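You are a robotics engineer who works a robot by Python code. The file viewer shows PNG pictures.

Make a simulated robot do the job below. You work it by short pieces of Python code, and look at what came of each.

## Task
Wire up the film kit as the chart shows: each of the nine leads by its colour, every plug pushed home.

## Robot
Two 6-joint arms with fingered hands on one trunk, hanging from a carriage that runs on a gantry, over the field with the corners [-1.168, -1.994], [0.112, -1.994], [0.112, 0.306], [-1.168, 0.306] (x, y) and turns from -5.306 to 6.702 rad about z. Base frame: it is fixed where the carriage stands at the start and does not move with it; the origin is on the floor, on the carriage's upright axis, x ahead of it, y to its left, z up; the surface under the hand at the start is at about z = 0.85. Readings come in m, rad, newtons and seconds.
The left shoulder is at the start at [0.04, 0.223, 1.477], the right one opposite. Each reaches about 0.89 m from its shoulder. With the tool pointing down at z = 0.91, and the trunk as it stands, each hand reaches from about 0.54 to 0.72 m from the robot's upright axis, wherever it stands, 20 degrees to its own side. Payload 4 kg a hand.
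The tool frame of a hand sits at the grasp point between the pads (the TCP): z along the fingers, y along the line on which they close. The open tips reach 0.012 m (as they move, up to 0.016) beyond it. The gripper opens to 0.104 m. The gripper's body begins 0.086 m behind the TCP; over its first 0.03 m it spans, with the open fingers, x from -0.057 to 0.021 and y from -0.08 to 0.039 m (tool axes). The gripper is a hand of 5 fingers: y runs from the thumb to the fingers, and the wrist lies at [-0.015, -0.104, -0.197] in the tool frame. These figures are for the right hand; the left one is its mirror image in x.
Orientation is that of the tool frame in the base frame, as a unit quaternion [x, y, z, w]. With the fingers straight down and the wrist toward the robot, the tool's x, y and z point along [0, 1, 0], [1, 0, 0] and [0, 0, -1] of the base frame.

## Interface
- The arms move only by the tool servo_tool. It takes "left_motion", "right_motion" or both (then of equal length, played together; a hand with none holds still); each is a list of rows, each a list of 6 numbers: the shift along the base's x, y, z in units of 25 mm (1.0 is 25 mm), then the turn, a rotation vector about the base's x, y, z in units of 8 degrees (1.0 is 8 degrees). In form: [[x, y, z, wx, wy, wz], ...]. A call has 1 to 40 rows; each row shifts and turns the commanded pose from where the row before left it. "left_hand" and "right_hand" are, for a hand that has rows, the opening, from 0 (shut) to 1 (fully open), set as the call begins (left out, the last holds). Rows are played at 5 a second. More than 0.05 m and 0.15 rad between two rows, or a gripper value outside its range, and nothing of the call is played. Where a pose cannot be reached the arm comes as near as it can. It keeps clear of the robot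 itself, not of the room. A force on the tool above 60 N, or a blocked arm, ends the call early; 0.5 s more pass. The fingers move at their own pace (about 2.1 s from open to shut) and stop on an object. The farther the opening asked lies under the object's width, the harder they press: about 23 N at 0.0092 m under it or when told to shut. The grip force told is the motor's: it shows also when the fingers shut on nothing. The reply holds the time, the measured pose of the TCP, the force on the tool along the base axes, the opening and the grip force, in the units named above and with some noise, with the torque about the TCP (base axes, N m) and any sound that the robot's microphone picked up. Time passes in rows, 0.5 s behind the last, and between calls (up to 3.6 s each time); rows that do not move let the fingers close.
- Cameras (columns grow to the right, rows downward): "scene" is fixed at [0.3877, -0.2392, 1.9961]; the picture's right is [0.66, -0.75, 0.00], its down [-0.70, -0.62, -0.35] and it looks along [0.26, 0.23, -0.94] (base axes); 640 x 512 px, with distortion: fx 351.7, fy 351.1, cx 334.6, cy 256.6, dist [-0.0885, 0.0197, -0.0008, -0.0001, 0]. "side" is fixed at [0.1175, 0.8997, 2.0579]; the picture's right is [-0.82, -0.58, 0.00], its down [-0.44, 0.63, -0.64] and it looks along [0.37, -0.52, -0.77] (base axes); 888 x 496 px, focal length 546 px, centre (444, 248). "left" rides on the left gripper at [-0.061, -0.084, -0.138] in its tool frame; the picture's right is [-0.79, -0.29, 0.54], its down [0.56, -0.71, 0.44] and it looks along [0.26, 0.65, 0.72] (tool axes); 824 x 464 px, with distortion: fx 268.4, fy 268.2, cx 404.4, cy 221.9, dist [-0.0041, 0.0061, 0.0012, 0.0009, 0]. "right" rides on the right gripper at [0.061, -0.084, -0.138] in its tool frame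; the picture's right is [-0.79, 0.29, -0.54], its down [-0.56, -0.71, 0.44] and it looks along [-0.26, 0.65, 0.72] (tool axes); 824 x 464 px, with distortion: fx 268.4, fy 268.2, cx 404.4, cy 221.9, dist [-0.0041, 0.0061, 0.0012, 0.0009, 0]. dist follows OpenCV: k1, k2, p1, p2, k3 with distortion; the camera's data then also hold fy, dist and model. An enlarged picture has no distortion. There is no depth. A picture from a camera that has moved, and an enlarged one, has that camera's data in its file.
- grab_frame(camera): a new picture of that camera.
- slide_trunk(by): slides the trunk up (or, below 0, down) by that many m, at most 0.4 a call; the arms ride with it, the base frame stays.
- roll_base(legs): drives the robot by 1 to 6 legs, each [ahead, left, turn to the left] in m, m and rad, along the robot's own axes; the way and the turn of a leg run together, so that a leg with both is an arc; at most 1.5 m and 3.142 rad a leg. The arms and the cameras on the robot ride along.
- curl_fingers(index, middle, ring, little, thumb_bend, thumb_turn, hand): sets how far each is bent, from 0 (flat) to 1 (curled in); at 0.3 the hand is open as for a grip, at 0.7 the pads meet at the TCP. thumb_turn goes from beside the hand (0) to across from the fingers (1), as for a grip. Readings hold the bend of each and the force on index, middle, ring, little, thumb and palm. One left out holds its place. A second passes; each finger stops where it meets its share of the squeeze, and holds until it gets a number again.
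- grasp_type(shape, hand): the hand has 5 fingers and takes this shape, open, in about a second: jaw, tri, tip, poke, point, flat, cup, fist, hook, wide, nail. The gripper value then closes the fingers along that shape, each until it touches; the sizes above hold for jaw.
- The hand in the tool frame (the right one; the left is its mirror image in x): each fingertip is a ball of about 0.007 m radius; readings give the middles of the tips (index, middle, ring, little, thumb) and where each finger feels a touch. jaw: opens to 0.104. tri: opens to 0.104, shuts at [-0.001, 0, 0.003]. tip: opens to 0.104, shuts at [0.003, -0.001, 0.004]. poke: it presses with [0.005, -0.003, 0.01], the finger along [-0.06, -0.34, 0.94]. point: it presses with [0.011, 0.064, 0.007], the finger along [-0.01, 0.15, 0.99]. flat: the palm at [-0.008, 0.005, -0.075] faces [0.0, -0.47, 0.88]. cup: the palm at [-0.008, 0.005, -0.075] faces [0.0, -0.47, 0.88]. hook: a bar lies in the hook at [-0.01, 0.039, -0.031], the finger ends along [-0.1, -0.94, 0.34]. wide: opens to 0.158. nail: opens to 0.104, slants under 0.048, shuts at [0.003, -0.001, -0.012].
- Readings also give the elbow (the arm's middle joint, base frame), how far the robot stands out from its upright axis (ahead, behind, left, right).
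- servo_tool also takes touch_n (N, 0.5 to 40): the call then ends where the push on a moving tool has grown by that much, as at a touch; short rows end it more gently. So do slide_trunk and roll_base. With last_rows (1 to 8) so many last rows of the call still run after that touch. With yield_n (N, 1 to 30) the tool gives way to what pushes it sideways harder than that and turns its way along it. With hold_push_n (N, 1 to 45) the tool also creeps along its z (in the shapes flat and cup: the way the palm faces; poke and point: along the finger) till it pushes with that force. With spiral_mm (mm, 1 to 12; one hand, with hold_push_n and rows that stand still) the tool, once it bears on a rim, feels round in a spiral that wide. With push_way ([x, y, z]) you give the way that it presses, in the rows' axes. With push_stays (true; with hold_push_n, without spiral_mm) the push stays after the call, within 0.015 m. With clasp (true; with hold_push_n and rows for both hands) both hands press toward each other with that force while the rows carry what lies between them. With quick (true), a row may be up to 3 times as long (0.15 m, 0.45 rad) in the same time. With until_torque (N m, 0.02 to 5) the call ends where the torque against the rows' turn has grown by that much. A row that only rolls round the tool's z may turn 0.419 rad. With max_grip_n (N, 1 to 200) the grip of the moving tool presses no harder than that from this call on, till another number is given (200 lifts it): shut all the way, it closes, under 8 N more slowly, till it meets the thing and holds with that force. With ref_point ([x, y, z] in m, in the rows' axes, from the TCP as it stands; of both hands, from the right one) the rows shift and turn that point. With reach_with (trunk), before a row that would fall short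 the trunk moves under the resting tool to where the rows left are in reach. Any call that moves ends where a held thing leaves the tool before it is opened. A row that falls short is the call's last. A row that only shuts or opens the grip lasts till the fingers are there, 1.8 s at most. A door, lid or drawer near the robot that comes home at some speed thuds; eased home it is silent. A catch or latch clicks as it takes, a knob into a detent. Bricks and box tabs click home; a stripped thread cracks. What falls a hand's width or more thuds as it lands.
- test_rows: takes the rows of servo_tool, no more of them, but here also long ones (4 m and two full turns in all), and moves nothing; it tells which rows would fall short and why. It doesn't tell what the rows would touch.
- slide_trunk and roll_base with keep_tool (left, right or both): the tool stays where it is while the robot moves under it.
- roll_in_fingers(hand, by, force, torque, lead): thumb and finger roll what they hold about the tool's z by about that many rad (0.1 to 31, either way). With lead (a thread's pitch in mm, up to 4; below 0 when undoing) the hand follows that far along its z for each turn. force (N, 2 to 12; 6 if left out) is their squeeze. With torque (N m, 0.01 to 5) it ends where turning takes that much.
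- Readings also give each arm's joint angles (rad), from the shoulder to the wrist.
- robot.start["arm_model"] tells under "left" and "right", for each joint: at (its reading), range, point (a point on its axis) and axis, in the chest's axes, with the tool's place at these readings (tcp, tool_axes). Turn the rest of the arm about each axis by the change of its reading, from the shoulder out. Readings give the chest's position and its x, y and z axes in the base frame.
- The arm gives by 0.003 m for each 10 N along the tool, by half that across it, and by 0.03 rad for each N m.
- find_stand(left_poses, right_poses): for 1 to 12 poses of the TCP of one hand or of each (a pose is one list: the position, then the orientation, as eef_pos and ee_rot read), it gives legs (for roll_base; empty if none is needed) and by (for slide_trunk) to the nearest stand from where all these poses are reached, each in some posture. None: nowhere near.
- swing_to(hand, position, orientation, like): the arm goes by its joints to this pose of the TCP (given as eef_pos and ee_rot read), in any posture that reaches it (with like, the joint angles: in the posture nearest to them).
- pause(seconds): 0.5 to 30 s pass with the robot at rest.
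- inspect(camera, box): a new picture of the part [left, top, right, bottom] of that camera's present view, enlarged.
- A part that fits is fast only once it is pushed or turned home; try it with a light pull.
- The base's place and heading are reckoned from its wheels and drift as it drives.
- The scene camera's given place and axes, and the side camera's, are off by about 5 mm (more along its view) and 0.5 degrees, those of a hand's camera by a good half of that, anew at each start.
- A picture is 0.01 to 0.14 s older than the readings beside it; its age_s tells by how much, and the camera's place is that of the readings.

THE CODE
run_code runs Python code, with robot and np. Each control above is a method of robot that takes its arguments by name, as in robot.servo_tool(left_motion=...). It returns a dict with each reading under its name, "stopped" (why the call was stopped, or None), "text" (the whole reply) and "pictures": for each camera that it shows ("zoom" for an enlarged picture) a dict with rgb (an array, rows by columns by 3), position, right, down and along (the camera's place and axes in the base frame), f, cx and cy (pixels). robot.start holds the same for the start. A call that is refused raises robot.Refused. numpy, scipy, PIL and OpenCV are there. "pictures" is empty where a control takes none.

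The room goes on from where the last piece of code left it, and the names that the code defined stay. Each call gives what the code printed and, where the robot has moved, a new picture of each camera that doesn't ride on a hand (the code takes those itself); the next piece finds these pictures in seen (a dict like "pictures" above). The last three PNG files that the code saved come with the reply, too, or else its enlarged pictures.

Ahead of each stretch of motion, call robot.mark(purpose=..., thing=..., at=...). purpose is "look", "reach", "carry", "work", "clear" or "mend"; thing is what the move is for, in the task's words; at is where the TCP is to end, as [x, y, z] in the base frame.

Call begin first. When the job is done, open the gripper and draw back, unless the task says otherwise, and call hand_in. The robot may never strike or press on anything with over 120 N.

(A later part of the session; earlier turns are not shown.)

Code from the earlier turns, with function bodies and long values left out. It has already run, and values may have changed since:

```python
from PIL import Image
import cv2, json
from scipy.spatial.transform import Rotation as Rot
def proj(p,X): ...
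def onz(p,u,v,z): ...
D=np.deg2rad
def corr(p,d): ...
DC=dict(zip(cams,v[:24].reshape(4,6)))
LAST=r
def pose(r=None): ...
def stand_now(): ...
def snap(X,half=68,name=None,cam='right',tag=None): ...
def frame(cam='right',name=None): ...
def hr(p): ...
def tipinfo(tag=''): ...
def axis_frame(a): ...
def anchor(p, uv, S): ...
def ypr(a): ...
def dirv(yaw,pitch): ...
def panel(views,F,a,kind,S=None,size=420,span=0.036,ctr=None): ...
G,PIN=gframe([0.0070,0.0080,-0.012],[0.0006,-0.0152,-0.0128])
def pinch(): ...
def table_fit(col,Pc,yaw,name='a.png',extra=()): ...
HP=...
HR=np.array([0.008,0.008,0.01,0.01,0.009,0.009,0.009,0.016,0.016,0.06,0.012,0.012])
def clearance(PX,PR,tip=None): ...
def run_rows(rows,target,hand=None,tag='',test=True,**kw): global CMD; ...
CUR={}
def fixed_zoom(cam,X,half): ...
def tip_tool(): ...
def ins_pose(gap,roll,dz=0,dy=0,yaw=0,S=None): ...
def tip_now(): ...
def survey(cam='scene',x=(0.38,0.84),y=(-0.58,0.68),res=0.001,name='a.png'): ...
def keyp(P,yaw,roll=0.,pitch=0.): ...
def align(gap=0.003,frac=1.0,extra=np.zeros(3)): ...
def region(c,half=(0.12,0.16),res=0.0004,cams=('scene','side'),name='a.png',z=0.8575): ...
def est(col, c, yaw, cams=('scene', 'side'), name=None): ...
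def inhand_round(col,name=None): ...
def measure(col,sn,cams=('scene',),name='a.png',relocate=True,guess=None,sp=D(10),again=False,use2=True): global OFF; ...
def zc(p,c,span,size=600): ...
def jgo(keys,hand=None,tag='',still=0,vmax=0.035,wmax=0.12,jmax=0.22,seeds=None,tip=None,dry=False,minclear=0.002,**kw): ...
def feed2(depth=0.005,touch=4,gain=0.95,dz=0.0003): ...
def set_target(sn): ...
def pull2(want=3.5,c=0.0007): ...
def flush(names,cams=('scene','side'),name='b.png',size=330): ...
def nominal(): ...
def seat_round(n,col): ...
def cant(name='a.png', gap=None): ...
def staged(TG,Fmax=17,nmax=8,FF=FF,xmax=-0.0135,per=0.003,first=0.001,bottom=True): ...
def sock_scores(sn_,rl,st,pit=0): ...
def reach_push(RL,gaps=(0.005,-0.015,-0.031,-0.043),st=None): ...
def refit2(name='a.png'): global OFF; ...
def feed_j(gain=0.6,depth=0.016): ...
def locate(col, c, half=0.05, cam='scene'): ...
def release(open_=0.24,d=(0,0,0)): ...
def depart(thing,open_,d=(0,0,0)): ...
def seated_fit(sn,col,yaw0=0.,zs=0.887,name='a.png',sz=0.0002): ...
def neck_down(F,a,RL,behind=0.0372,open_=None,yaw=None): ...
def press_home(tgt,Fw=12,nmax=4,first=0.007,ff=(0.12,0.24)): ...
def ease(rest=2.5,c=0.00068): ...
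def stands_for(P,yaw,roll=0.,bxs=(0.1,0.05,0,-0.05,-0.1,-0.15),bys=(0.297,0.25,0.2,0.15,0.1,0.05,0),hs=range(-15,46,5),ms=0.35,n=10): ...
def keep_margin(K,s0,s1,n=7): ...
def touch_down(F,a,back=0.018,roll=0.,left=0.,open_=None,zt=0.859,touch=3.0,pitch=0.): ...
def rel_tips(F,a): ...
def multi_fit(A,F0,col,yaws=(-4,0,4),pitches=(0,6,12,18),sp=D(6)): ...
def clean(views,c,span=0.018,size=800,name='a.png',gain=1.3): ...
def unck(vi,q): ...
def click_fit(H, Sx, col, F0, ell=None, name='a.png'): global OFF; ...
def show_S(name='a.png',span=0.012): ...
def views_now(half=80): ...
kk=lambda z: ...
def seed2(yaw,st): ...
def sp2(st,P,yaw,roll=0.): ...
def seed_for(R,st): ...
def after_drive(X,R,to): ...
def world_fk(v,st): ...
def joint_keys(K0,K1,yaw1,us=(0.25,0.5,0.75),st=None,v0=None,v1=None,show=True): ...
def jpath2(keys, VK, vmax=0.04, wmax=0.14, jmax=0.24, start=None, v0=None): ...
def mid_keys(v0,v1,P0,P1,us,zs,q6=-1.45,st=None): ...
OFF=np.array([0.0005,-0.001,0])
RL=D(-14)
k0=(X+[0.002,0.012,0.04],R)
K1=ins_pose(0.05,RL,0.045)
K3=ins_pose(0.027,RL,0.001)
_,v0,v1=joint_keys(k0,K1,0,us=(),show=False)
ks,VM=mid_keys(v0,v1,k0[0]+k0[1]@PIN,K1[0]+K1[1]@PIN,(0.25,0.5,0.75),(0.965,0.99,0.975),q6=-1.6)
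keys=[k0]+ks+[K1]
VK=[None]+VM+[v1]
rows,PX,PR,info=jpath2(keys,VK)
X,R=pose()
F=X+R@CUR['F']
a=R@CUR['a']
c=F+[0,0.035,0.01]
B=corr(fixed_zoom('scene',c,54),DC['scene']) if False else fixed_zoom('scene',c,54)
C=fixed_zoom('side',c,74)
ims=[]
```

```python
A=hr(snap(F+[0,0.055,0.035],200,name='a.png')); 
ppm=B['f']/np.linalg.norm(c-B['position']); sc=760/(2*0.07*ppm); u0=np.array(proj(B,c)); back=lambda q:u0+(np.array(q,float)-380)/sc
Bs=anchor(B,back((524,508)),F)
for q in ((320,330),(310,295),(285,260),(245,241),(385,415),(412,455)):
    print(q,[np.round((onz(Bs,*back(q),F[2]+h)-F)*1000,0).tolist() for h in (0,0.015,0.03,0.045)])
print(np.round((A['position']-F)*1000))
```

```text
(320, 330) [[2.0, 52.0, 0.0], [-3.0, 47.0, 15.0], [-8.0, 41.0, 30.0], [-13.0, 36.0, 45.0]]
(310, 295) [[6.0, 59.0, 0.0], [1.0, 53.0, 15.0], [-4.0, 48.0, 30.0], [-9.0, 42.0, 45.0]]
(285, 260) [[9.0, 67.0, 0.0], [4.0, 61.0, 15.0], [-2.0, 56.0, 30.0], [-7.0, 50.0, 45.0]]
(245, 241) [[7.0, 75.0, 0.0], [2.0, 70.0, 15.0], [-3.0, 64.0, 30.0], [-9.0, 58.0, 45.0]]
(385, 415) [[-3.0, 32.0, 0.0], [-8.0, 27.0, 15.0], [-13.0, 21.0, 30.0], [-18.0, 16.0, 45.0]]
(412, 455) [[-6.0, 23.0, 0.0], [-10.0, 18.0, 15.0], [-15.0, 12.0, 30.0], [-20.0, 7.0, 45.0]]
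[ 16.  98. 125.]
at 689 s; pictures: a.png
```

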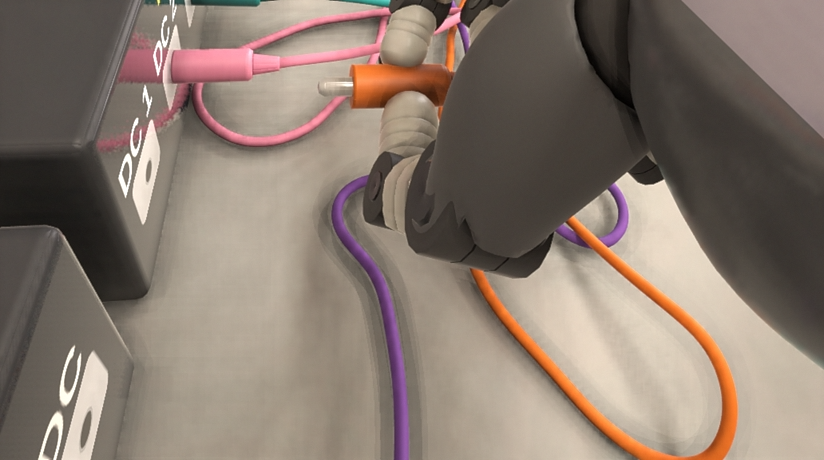

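```python
jgo([ins_pose(0.036,RL,0.016),ins_pose(0.025,RL,0.001)],still=1,tip=tip_tool(),tag='front',vmax=0.02)
tipinfo(); F,a,S=measure('orange','DC1'); clean(CUR['views'],F+0.003*a,name='b.png'); show_S('c.png')
```

```text
path {'n': 5, 'margin': 0.19, 'min_q6': 1.69, 'max_q2': 0.17, 'elbow_z': 1.092, 'end': [0.45, 0.17, 0.79, -0.64, -1.69, 2.64]} clear ((0.022, 4, 12, 0), 0.032)
front t 690.6   X [0.753  0.0948 0.8801] F [0.2, -0.4, 0.5] T [-0.03, 0.02, 0.01] w 0.0055 ff 9.5 10.1 0.1
    err mm [0.2 2.1 0.4] deg [-0.  -0.2  0.2]
    tips z [0.8954 0.8903] [ 0.0075  0.0075 -0.0123] [-0.0006 -0.0116 -0.0138] dist 0.0208 gf 10.7
   sockets seen [('DC1', [0.6, -0.9])]
   tip-S [-25.4  -2.   -3. ] yaw,pitch [-6.6 -5. ] [(65, 74), ('second view', np.float64(1.8), 41.2, 10.8)] F tool [14.7 -6.5 -2.3] a [ 0.843 -0.326  0.428] S [0.8026 0.0975 0.8893]
at 691 s; pictures: scene, side, a.png, b.png, c.png
```

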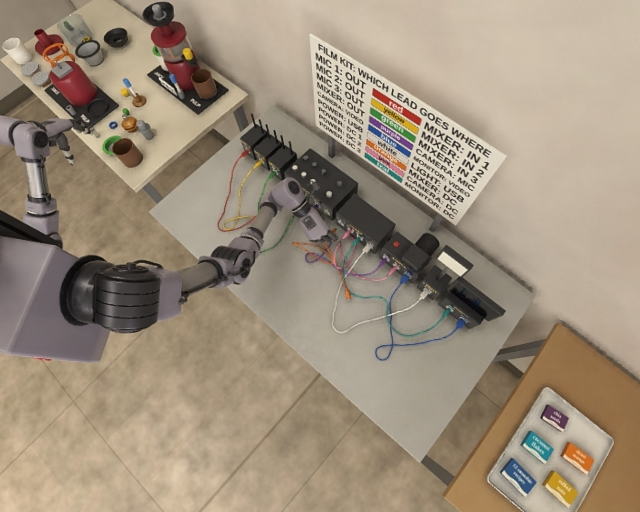

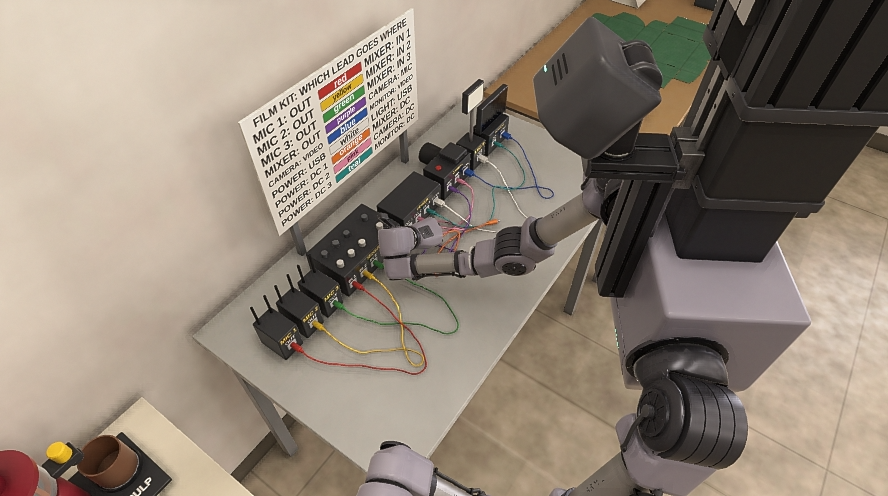

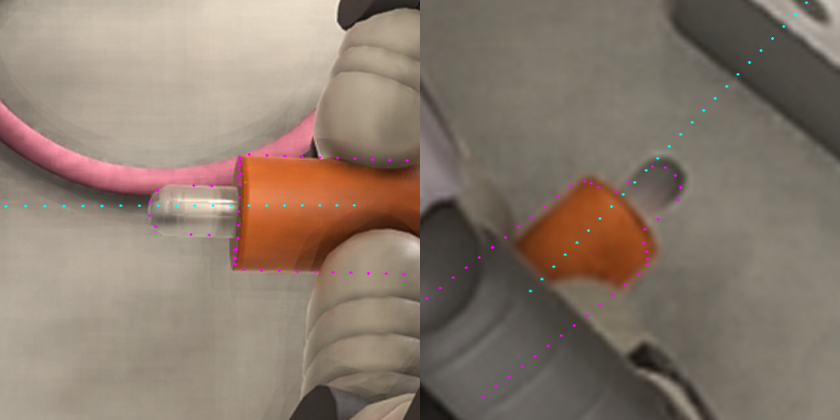

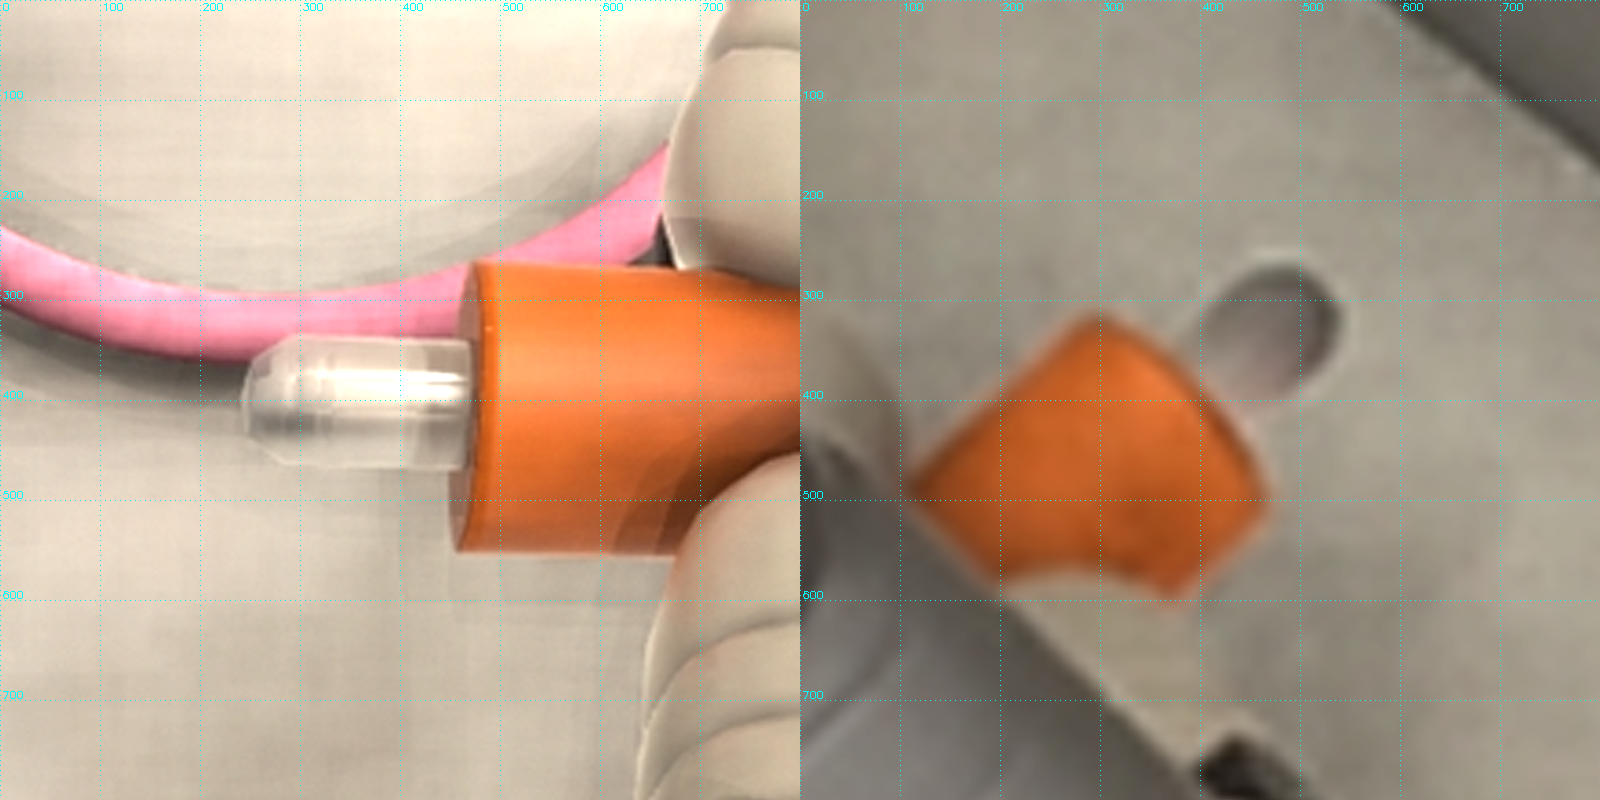

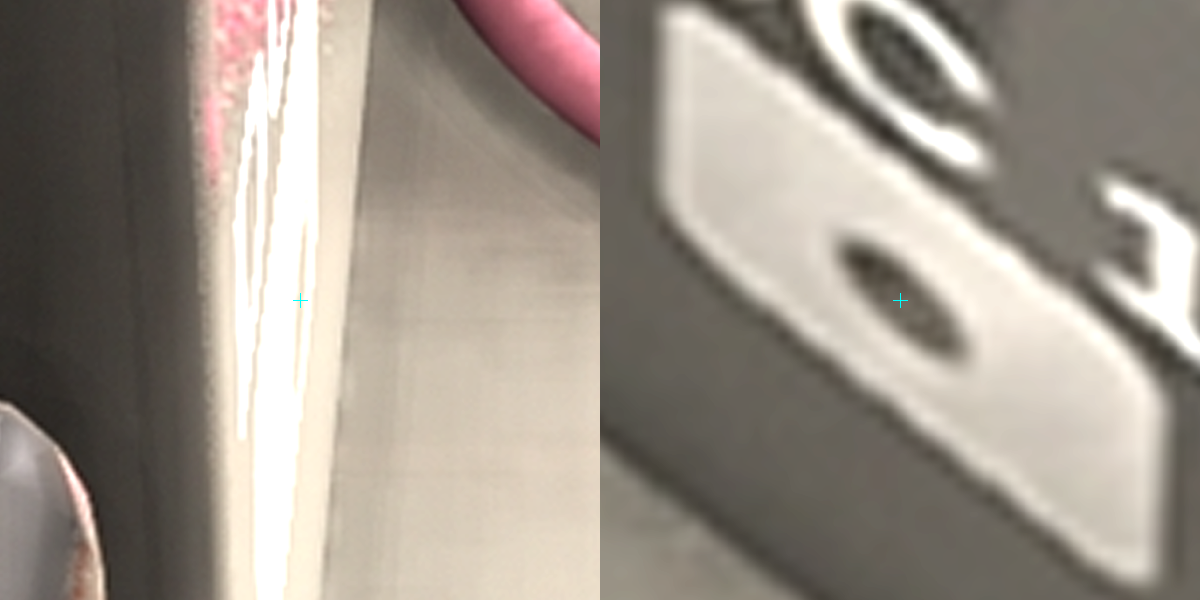

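```python
F,a,S=click_fit([(474,262),(460,551),(241,400)],[(299,311),(472,506),(524,282)],'orange',F,ell=0.08)
```

```text
res [-0.7 -0.5 -0.6  0.   2.6 -0.5  0.3 -4.  -2.1  0.5  0.1  0.2  0.2 -0.3] 
   tip-S [-25.   -1.5  -2.7] yaw,pitch [-3.8 -2.3] F tool [15.  -7.2 -3. ] S [0.8026 0.0981 0.8902] pinch-F [-15.2   2.3   5. ]
at 691 s; pictures: a.png
```

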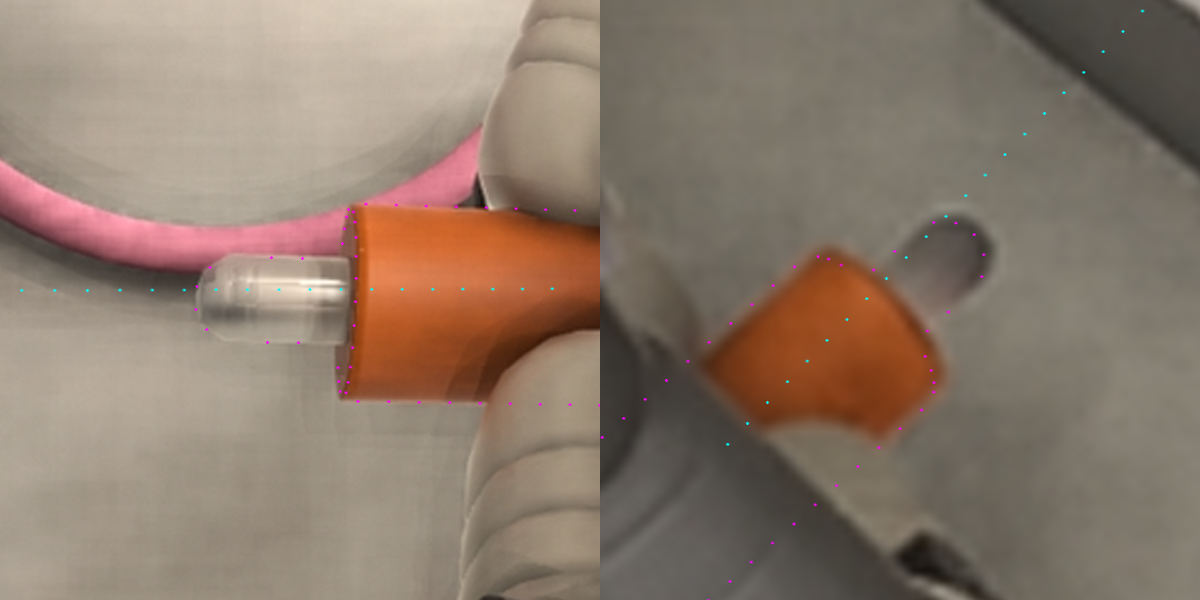

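```python
CUR['S']=CUR['S']+[-0.0005,0.0002,-0.0002]
align(0.0045)
V=views_now(); X,R=pose()
Image.fromarray(panel(V,X+R@CUR['F'],R@CUR['a'],'dc',CUR['S'],size=750,span=0.018,ctr=CUR['S']-[0.011,0,0])).save('a.png')
```

```text
align t 691.6   X [0.7728 0.0937 0.8805] F [-0.1, 1.5, 0.1] T [0.0, -0.02, -0.01] w 0.0057 ff 9.5 9.7 0.0
    err mm [-0.5  0.1 -0.9] deg [-0.4 -0.2  0.1]
    tip-S by reading [-5.2 -1.2 -1.2]
at 692 s; pictures: scene, side, a.png
```

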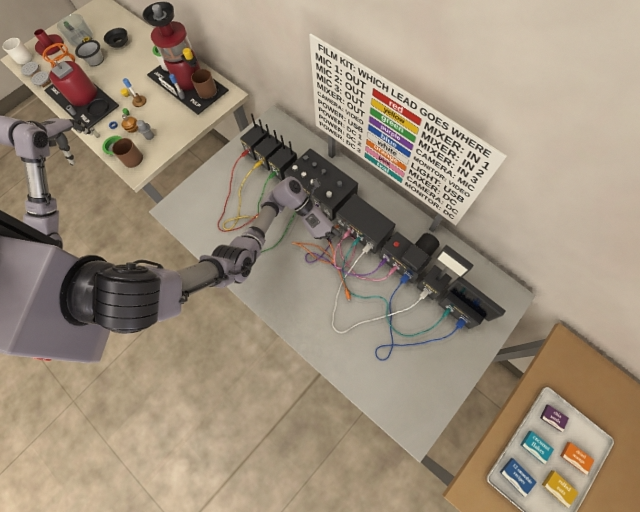

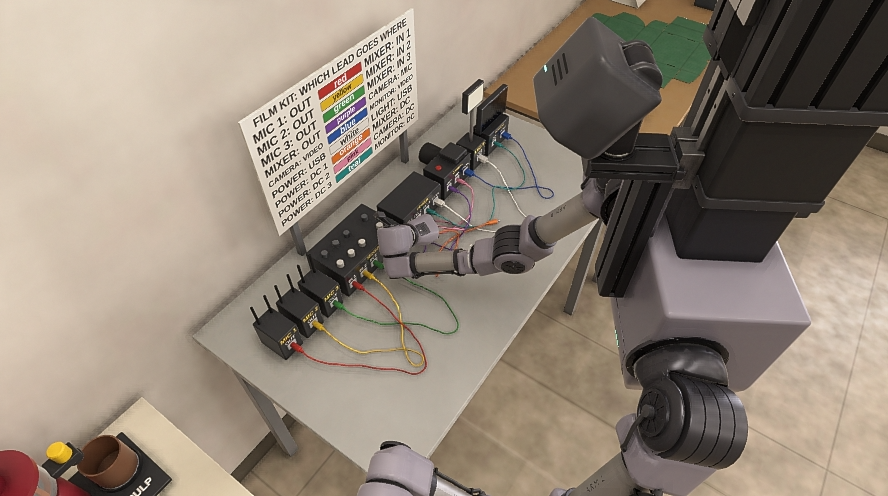

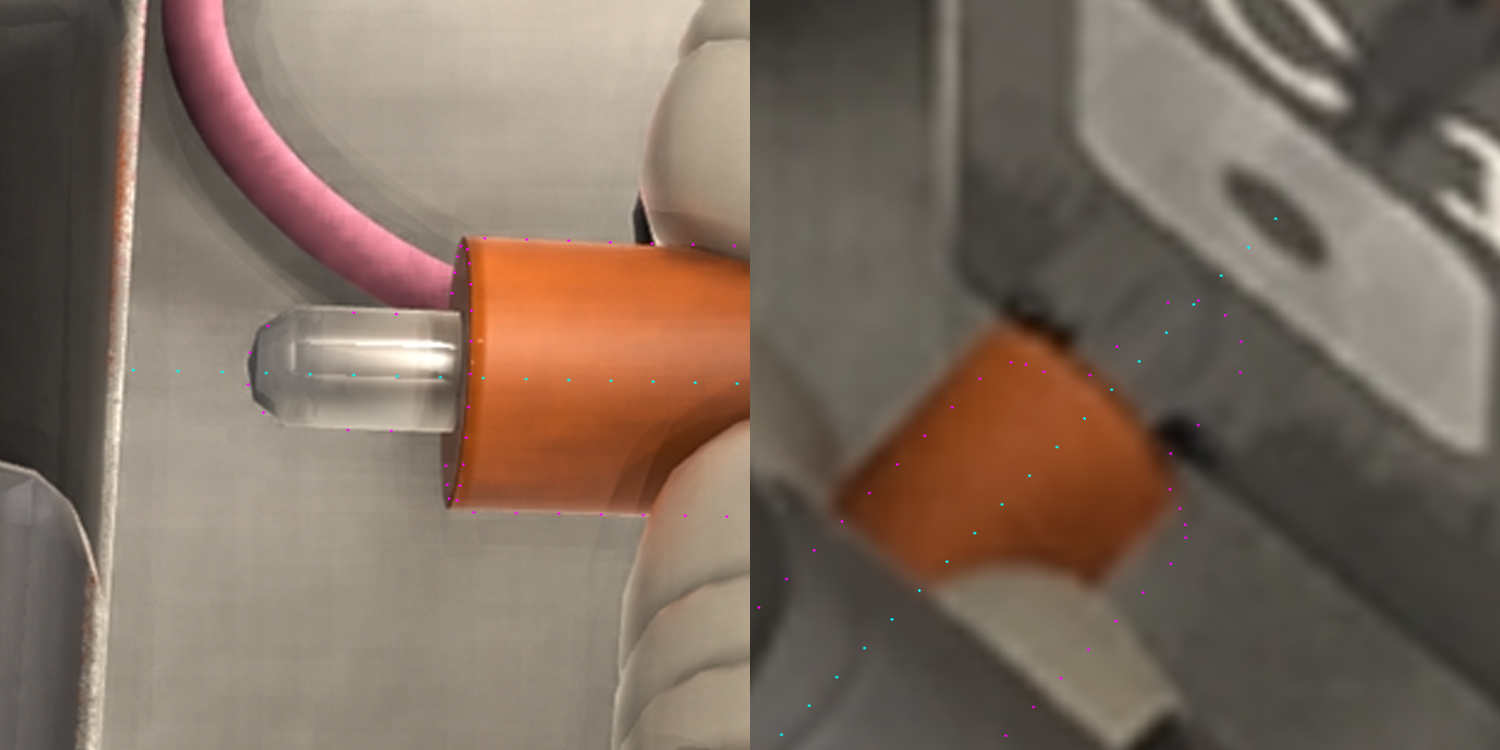

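```python
CUR['S']=CUR['S']+[-0.0003,-0.0012,-0.0014]
robot.mark(purpose='work',thing='orange lead',at=[float(x) for x in np.round(pose()[0]+[0.015,0,0],3)])
TG=nominal(); print(TG,np.round((tip_now()-CUR['S'])*1000,1))
e=feed2(depth=0.005,touch=3.5,dz=0.0)
print(np.round((pinch()-CUR['S'])*1000,1),LAST.get('right_touch'))
V=views_now(); X,R=pose()
Image.fromarray(panel(V,X+R@CUR['F'],R@CUR['a'],'dc',CUR['S'],size=750,span=0.018,ctr=CUR['S']-[0.009,0,0])).save('a.png')
```

```text
[1.30967742 4.41712803] [-4.9  0.   0.2]
feed t 694.2 STOP stopped in row 10 (right hand): the force on the tool changed by as mu X [0.7818 0.0932 0.8793] F [-1.3, -1.4, 0.0] T [0.03, -0.04, -0.03] w 0.0053 ff 17.9 16.2 0.1
    tip-S by reading [ 4.1 -0.5 -0.9]
[-22.4   0.9   3.3] [[0.0046, 0.0049, -0.0102], None, None, None, [0.0009, -0.006, -0.0101]]
at 694 s; pictures: scene, side, a.png
```

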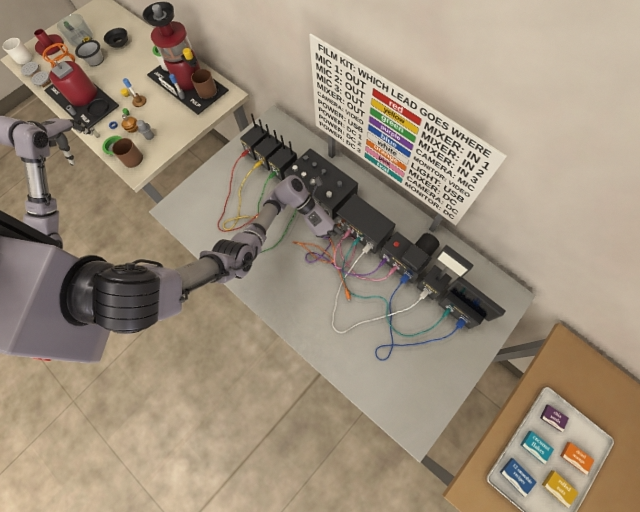

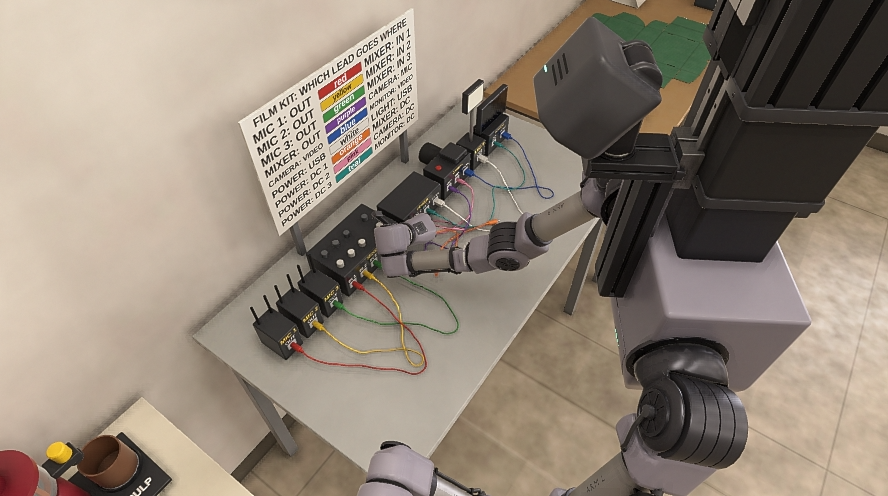

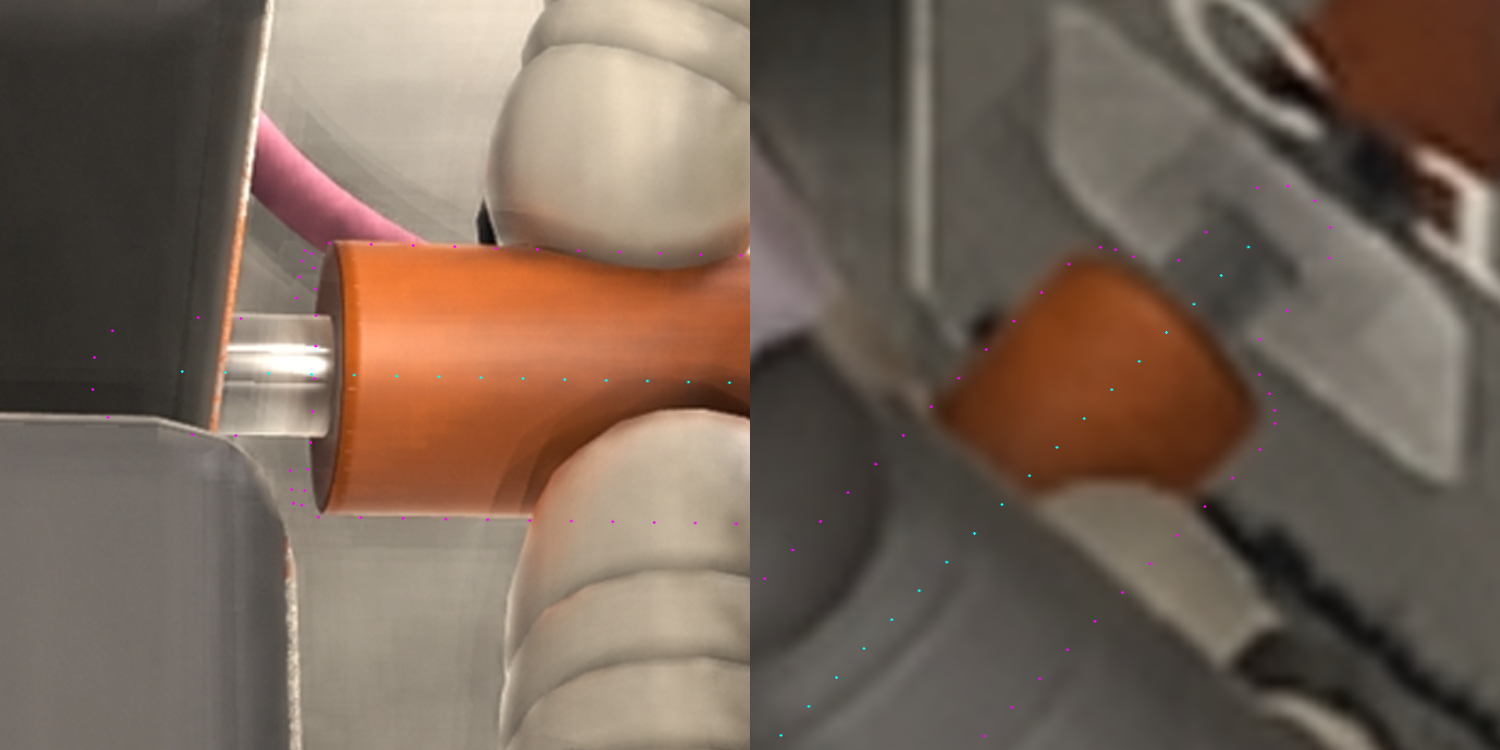

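```python
ok=staged(TG+[-0.2,-0.3],FF=(0.12,0.26),first=0.003,xmax=-0.0125,nmax=7,Fmax=16); print(ok,LAST.get('right_touch'))
V=views_now(); Image.fromarray(np.hstack([zc(p,CUR['S']-[0.012,0,0],0.03,600) for p in V])).save('a.png')
```

```text
t 694.9 F [-4.9, -3.3, -0.2] pinch-S [-20.9   0.9   4.5]  
    t 695.7 F [-5.9, -3.2, -0.5] pinch-S [-19.3   1.5   6.7]  
    t 696.4 F [-10.4, -2.9, 0.1] pinch-S [-18.4   0.8   3.8]  
    t 697.2 F [-7.6, -4.9, -0.5] pinch-S [-15.    1.8   4.4]  
    t 698.1 F [-11.4, -2.5, 0.5] pinch-S [-11.6   2.7   4.2] snap 
    t 699.0 F [-17.3, -2.9, 0.2] pinch-S [-12.    1.2   5. ]  
True [[0.0044, 0.0039, -0.0093], None, None, None, [-0.0016, -0.0049, -0.0111]]
at 699 s; pictures: scene, side, a.png
```

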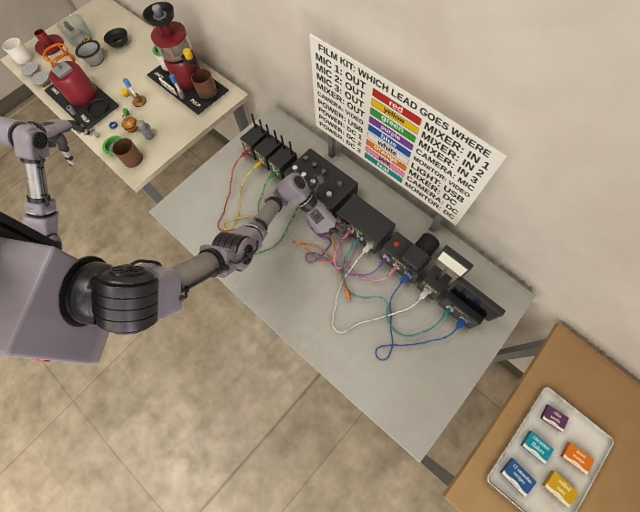

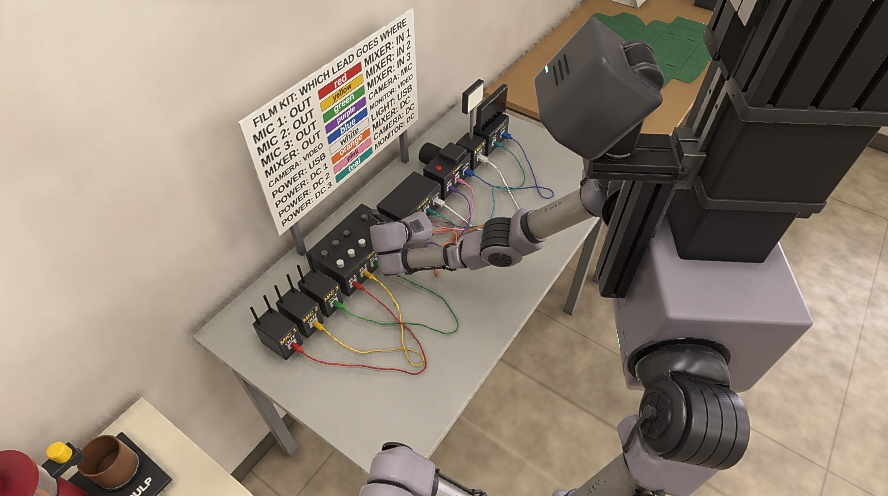

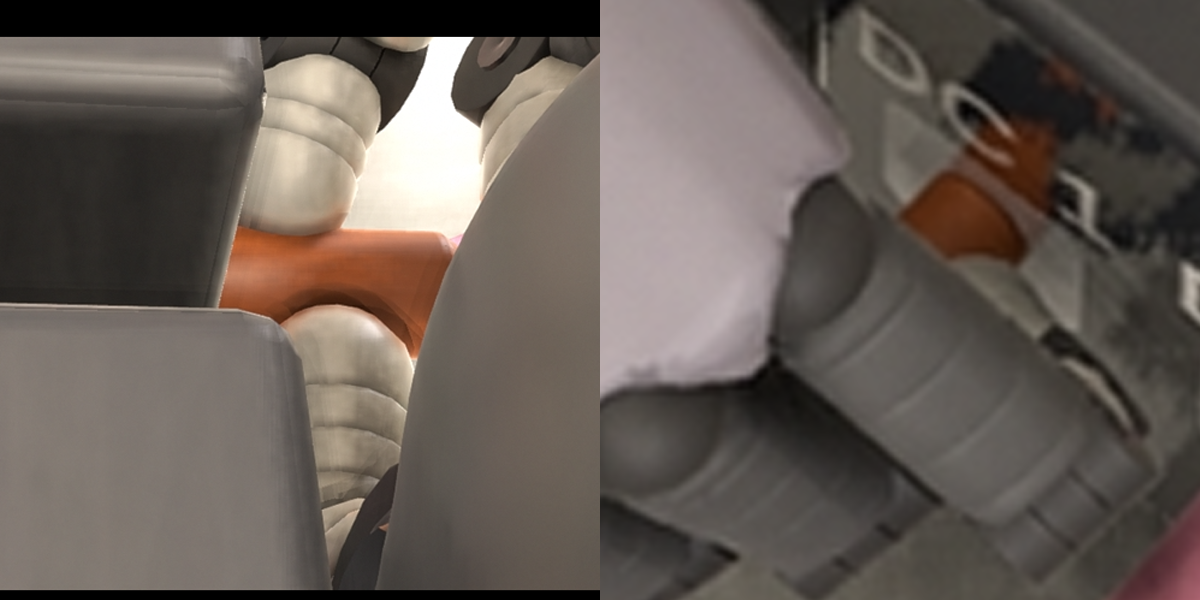

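```python
pull2(1.8,c=0.00066); print(np.round((pinch()-CUR['S'])*1000,1))
T=region((0.635,-0.07),half=(0.06,0.07),res=0.00018,name='a.png',cams=('scene','side'),z=0.8555)
T=survey('scene',x=(0.48,0.84),y=(-0.3,0.3),res=0.0005,name='b.png')
print(locate('orange',(0.63,-0.08),half=0.03))
```

```text
pull t 700.1   X [0.7901 0.0938 0.8802] F [1.6, -0.6, -1.4] T [0.0, 0.06, 0.02] w 0.0044 ff 20.6 22.7 0.1
    moved [-2.9  0.2 -0.5] mean F [2.27, 0.5, -1.79]
[-14.    1.6   4.1]
[(array([ 0.6311, -0.0803]), 57.6, 2192)]
at 700 s; pictures: scene, side, a.png, b.png
```

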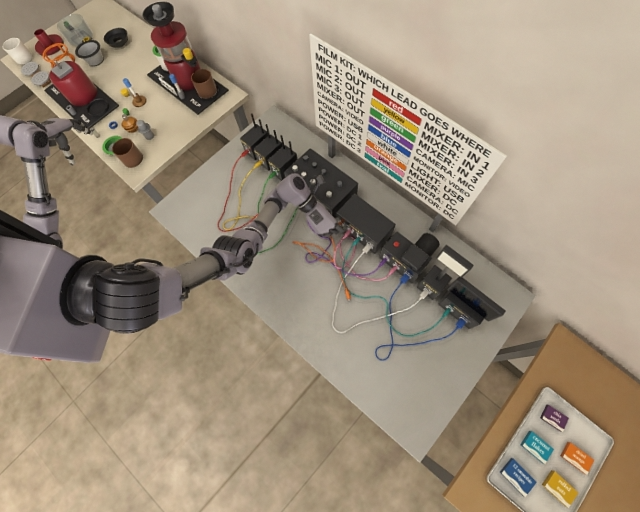

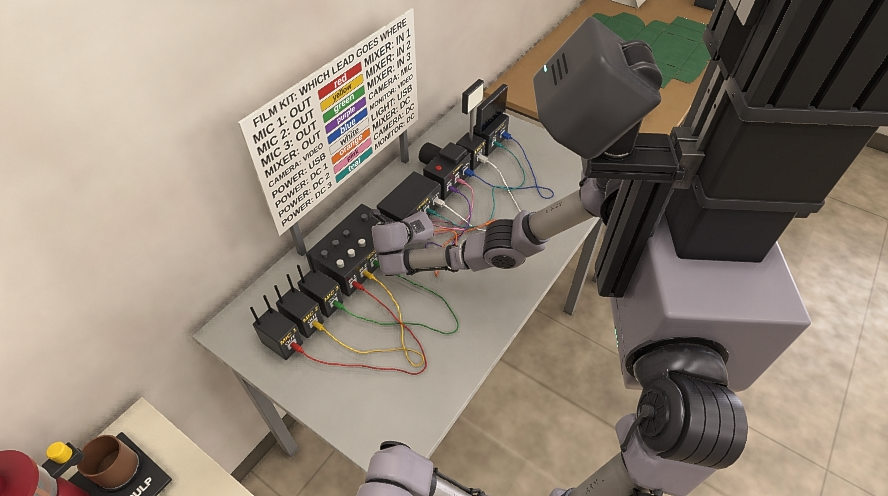

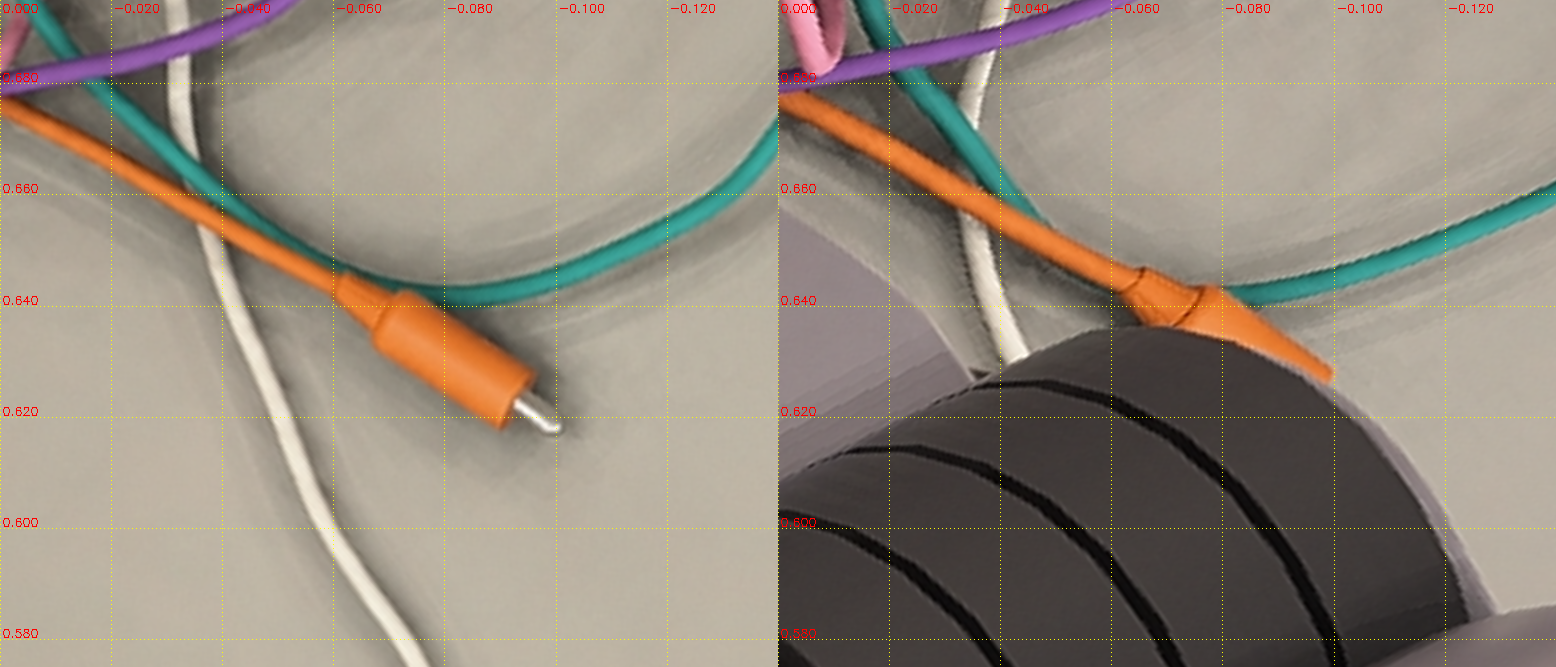

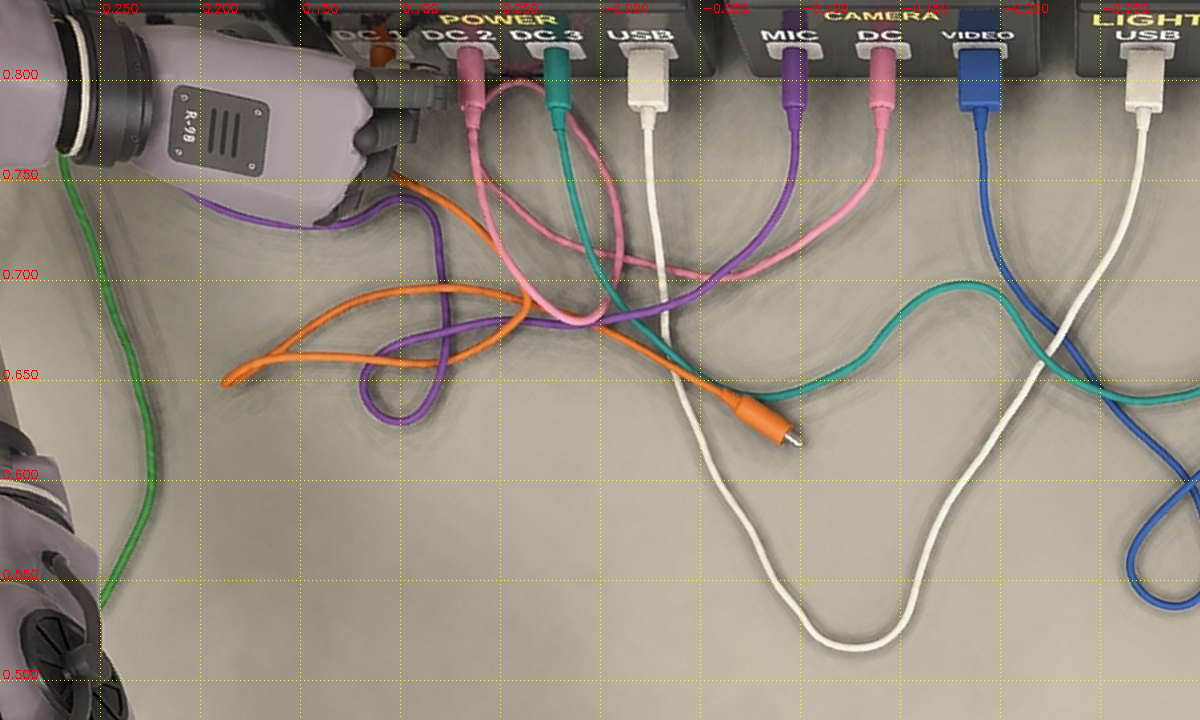

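```python
ca,ya=est('orange',(0.6305,-0.0815),D(-123),cams=('scene',),name='a.png'); ya=ya%(2*np.pi)
st=stand_now()
for h in (31.6,34,36,38,40):
    s_=(0.1,0.298,D(h),1.41); print(h,sp2(s_,ca,ya),sock_scores('MDC',14,s_)[0])
```

```text
est orange scene [ 0.6304 -0.0814] -122.9 [(83, 83)]
31.6 (0.05, [0.18, 0.85, 1.01, 1.19, -1.96, -2.01]) 0.32
34 (0.1, [0.08, 0.91, 1.05, 1.3, -1.9, -1.98]) 0.3
36 (0.16, [-0.01, 0.97, 1.08, 1.4, -1.85, -1.97]) 0.29
38 (0.22, [-0.11, 1.02, 1.1, 1.5, -1.79, -1.96]) 0.28
40 (0.25, [-0.21, 1.08, 1.11, 1.59, -1.72, -1.96]) 0.27
at 700 s; pictures: a.png
```

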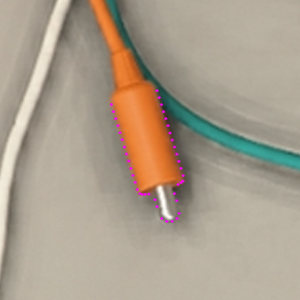

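```python
aa=dirv(ya,0); Pg=ca[:2]+0.006*aa[:2]+OFF[:2]
def plan_to_last():
    X,R=pose(); ka=(X+[-0.007,0,0.009],R); k0=(X+[-0.018,0,0.04],R)
    K1=keyp([Pg[0],Pg[1],0.915],ya,D(8)); Kh=keyp([Pg[0],Pg[1],0.886],ya,0)
    _,v0,v1=joint_keys(k0,K1,ya,us=(),show=False)
    ks,VM=mid_keys(v0,v1,k0[0]+k0[1]@PIN,[Pg[0],Pg[1],0.92],(0.25,0.5,0.75),(0.96,0.975,0.96),q6=-1.6)
    keys=[ka,k0]+ks+[K1,Kh]; VK=[None,None]+VM+[v1,None]
    rows,PX,PR,info=jpath2(keys,VK,start=pose()); print(info,clearance(PX[1:],PR[1:]),clearance(PX[6:],PR[6:])); return rows,keys
rows,keys=plan_to_last()
```

```text
0.25 [ 0.02  0.49  1.63 -0.2  -1.6   1.43] [0.736 0.053 0.96 ] [54. 22.  0.]
    0.5 [-0.07  0.74  1.74  0.29 -1.6   0.33] [0.7   0.007 0.975] [133.  33.  39.]
    0.75 [-0.15  0.91  1.71  0.77 -1.6  -0.78] [ 0.664 -0.04   0.96 ] [-162.    4.   46.]
{'n': 38, 'margin': 0.1, 'min_q6': 1.55, 'max_q2': 1.01, 'elbow_z': 1.088, 'end': [0.28, 0.78, 0.81, 1.04, -1.91, -2.14], 'wrow': 0.137} ((-0.003, 0, 2, 0), 0.032) ((0.041, 0, 0, 0), 0.032)
at 700 s; pictures: none, as the robot has not moved
```

```python
_=depart('orange lead',0.155); CMD=pose()
robot.mark(purpose='reach',thing='orange lead',at=[float(Pg[0]),float(Pg[1]),0.859])
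rows,keys=plan_to_last()
run_rows(rows+[[0]*6],keys[-1],tag='travel'); tipinfo()
for n,c in (('DC1','orange'),('DC2','pink')): seat_round(n,c)
flush(['DC1','DC2'],size=400)
F,a=table_fit('orange',ca[:2]+OFF[:2],ya)
```

```text
open t 701.8   X [0.7891 0.0922 0.8803] F [-0.2, 0.0, -0.6] T [-0.03, -0.03, 0.05] w 0.016 ff 0.0 0.1 0.0
    0.25 [ 0.02  0.49  1.63 -0.19 -1.6   1.43] [0.735 0.052 0.96 ] [54. 23.  0.]
    0.5 [-0.07  0.74  1.74  0.29 -1.6   0.33] [0.7   0.006 0.975] [134.  33.  39.]
    0.75 [-0.15  0.91  1.71  0.77 -1.6  -0.78] [ 0.664 -0.04   0.96 ] [-162.    4.   46.]
{'n': 38, 'margin': 0.1, 'min_q6': 1.55, 'max_q2': 1.01, 'elbow_z': 1.088, 'end': [0.28, 0.78, 0.81, 1.04, -1.91, -2.15], 'wrow': 0.137} ((-0.002, 0, 2, 0), 0.032) ((0.042, 0, 0, 0), 0.032)
travel t 710.0   X [ 0.6255 -0.0857  0.8734] F [-0.3, 0.5, -0.7] T [-0.01, 0.0, 0.0] w 0.016 ff 0.0 0.0 0.1
    err mm [-0.2 -0.7  0.5] deg [-0.1 -0.3  0.4]
    tips z [0.8861 0.886 ] [ 0.0069  0.0139 -0.012 ] [ 0.     -0.0156 -0.0123] dist 0.0303 gf 0.0
DC1 orange front - face (mm), scene and side [-0.0, -0.2]
DC2 pink front - face (mm), scene and side [0.1, -0.3]
fit centre [ 0.6303 -0.0831  0.8549] yaw -121.7 [(37, 64)]
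at 710 s; pictures: scene, side, b.png, a.png
```

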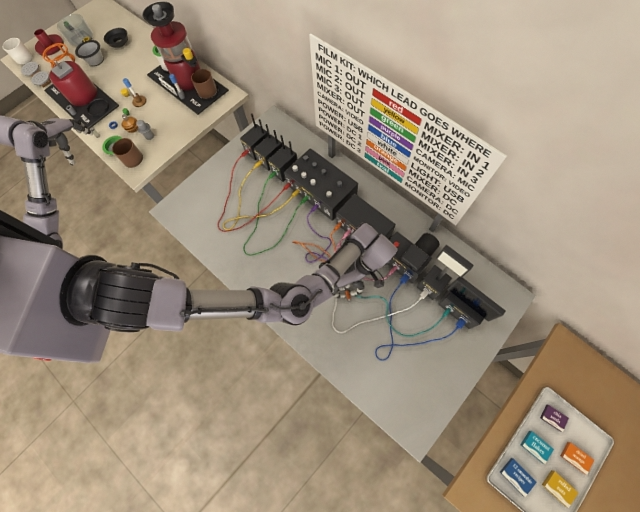

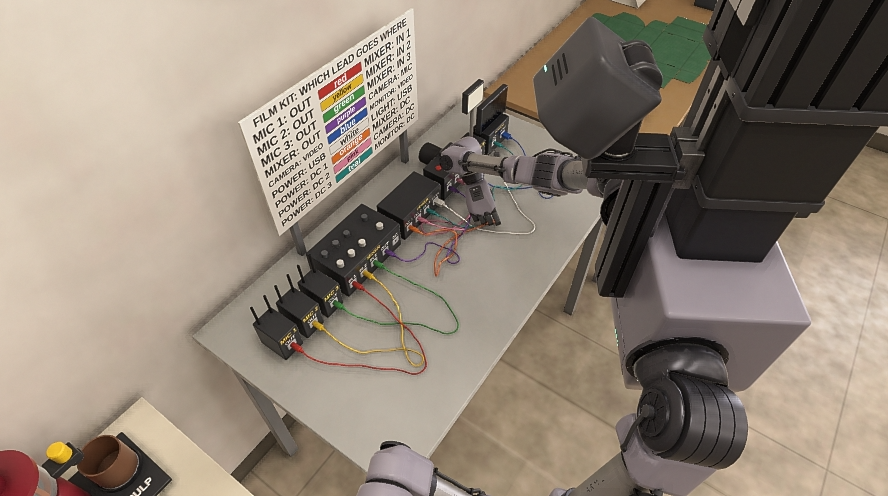

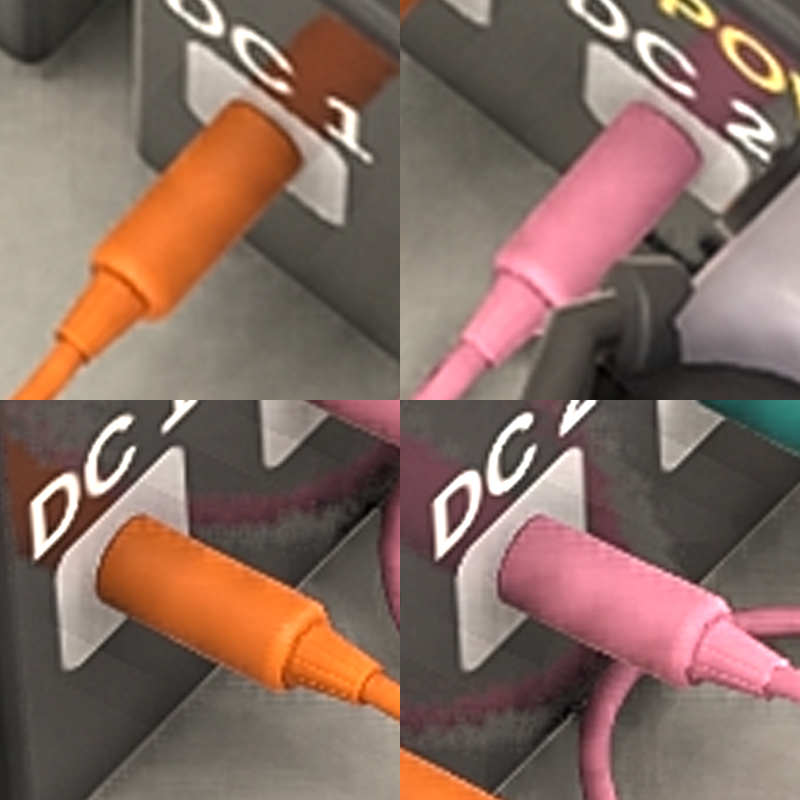

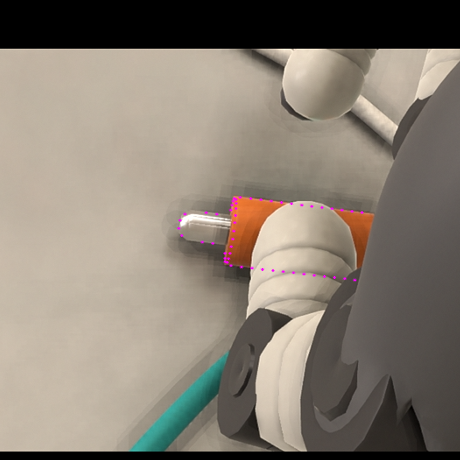

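```python
d=touch_down(F,a,0.007,open_=0.195,left=-0.001)
frame(); snap(F-0.008*a,110,name='a.png')
T=region((0.635,-0.08),half=(0.05,0.06),res=0.00018,name='b.png',cams=('scene','side'),z=0.8555)
```

```text
touch t 712.8 STOP stopped in row 11 (right hand): the force on the tool changed by as mu X [ 0.6264 -0.0888  0.8471] F [-0.9, -1.0, 1.1] T [0.01, -0.04, -0.03] w 0.0184 ff 0.0 0.0 0.1
    tips z [0.8596 0.8603] [ 0.0072  0.016  -0.0118] [ 0.     -0.0181 -0.0128] dist 0.0349 gf 0.0
    None
    index, thumb vs plug front [array([ -8.9, -17.3,   4.7]), array([-6.7, 17.5,  5.4])]
at 713 s; pictures: scene, side, a.png, b.png
```

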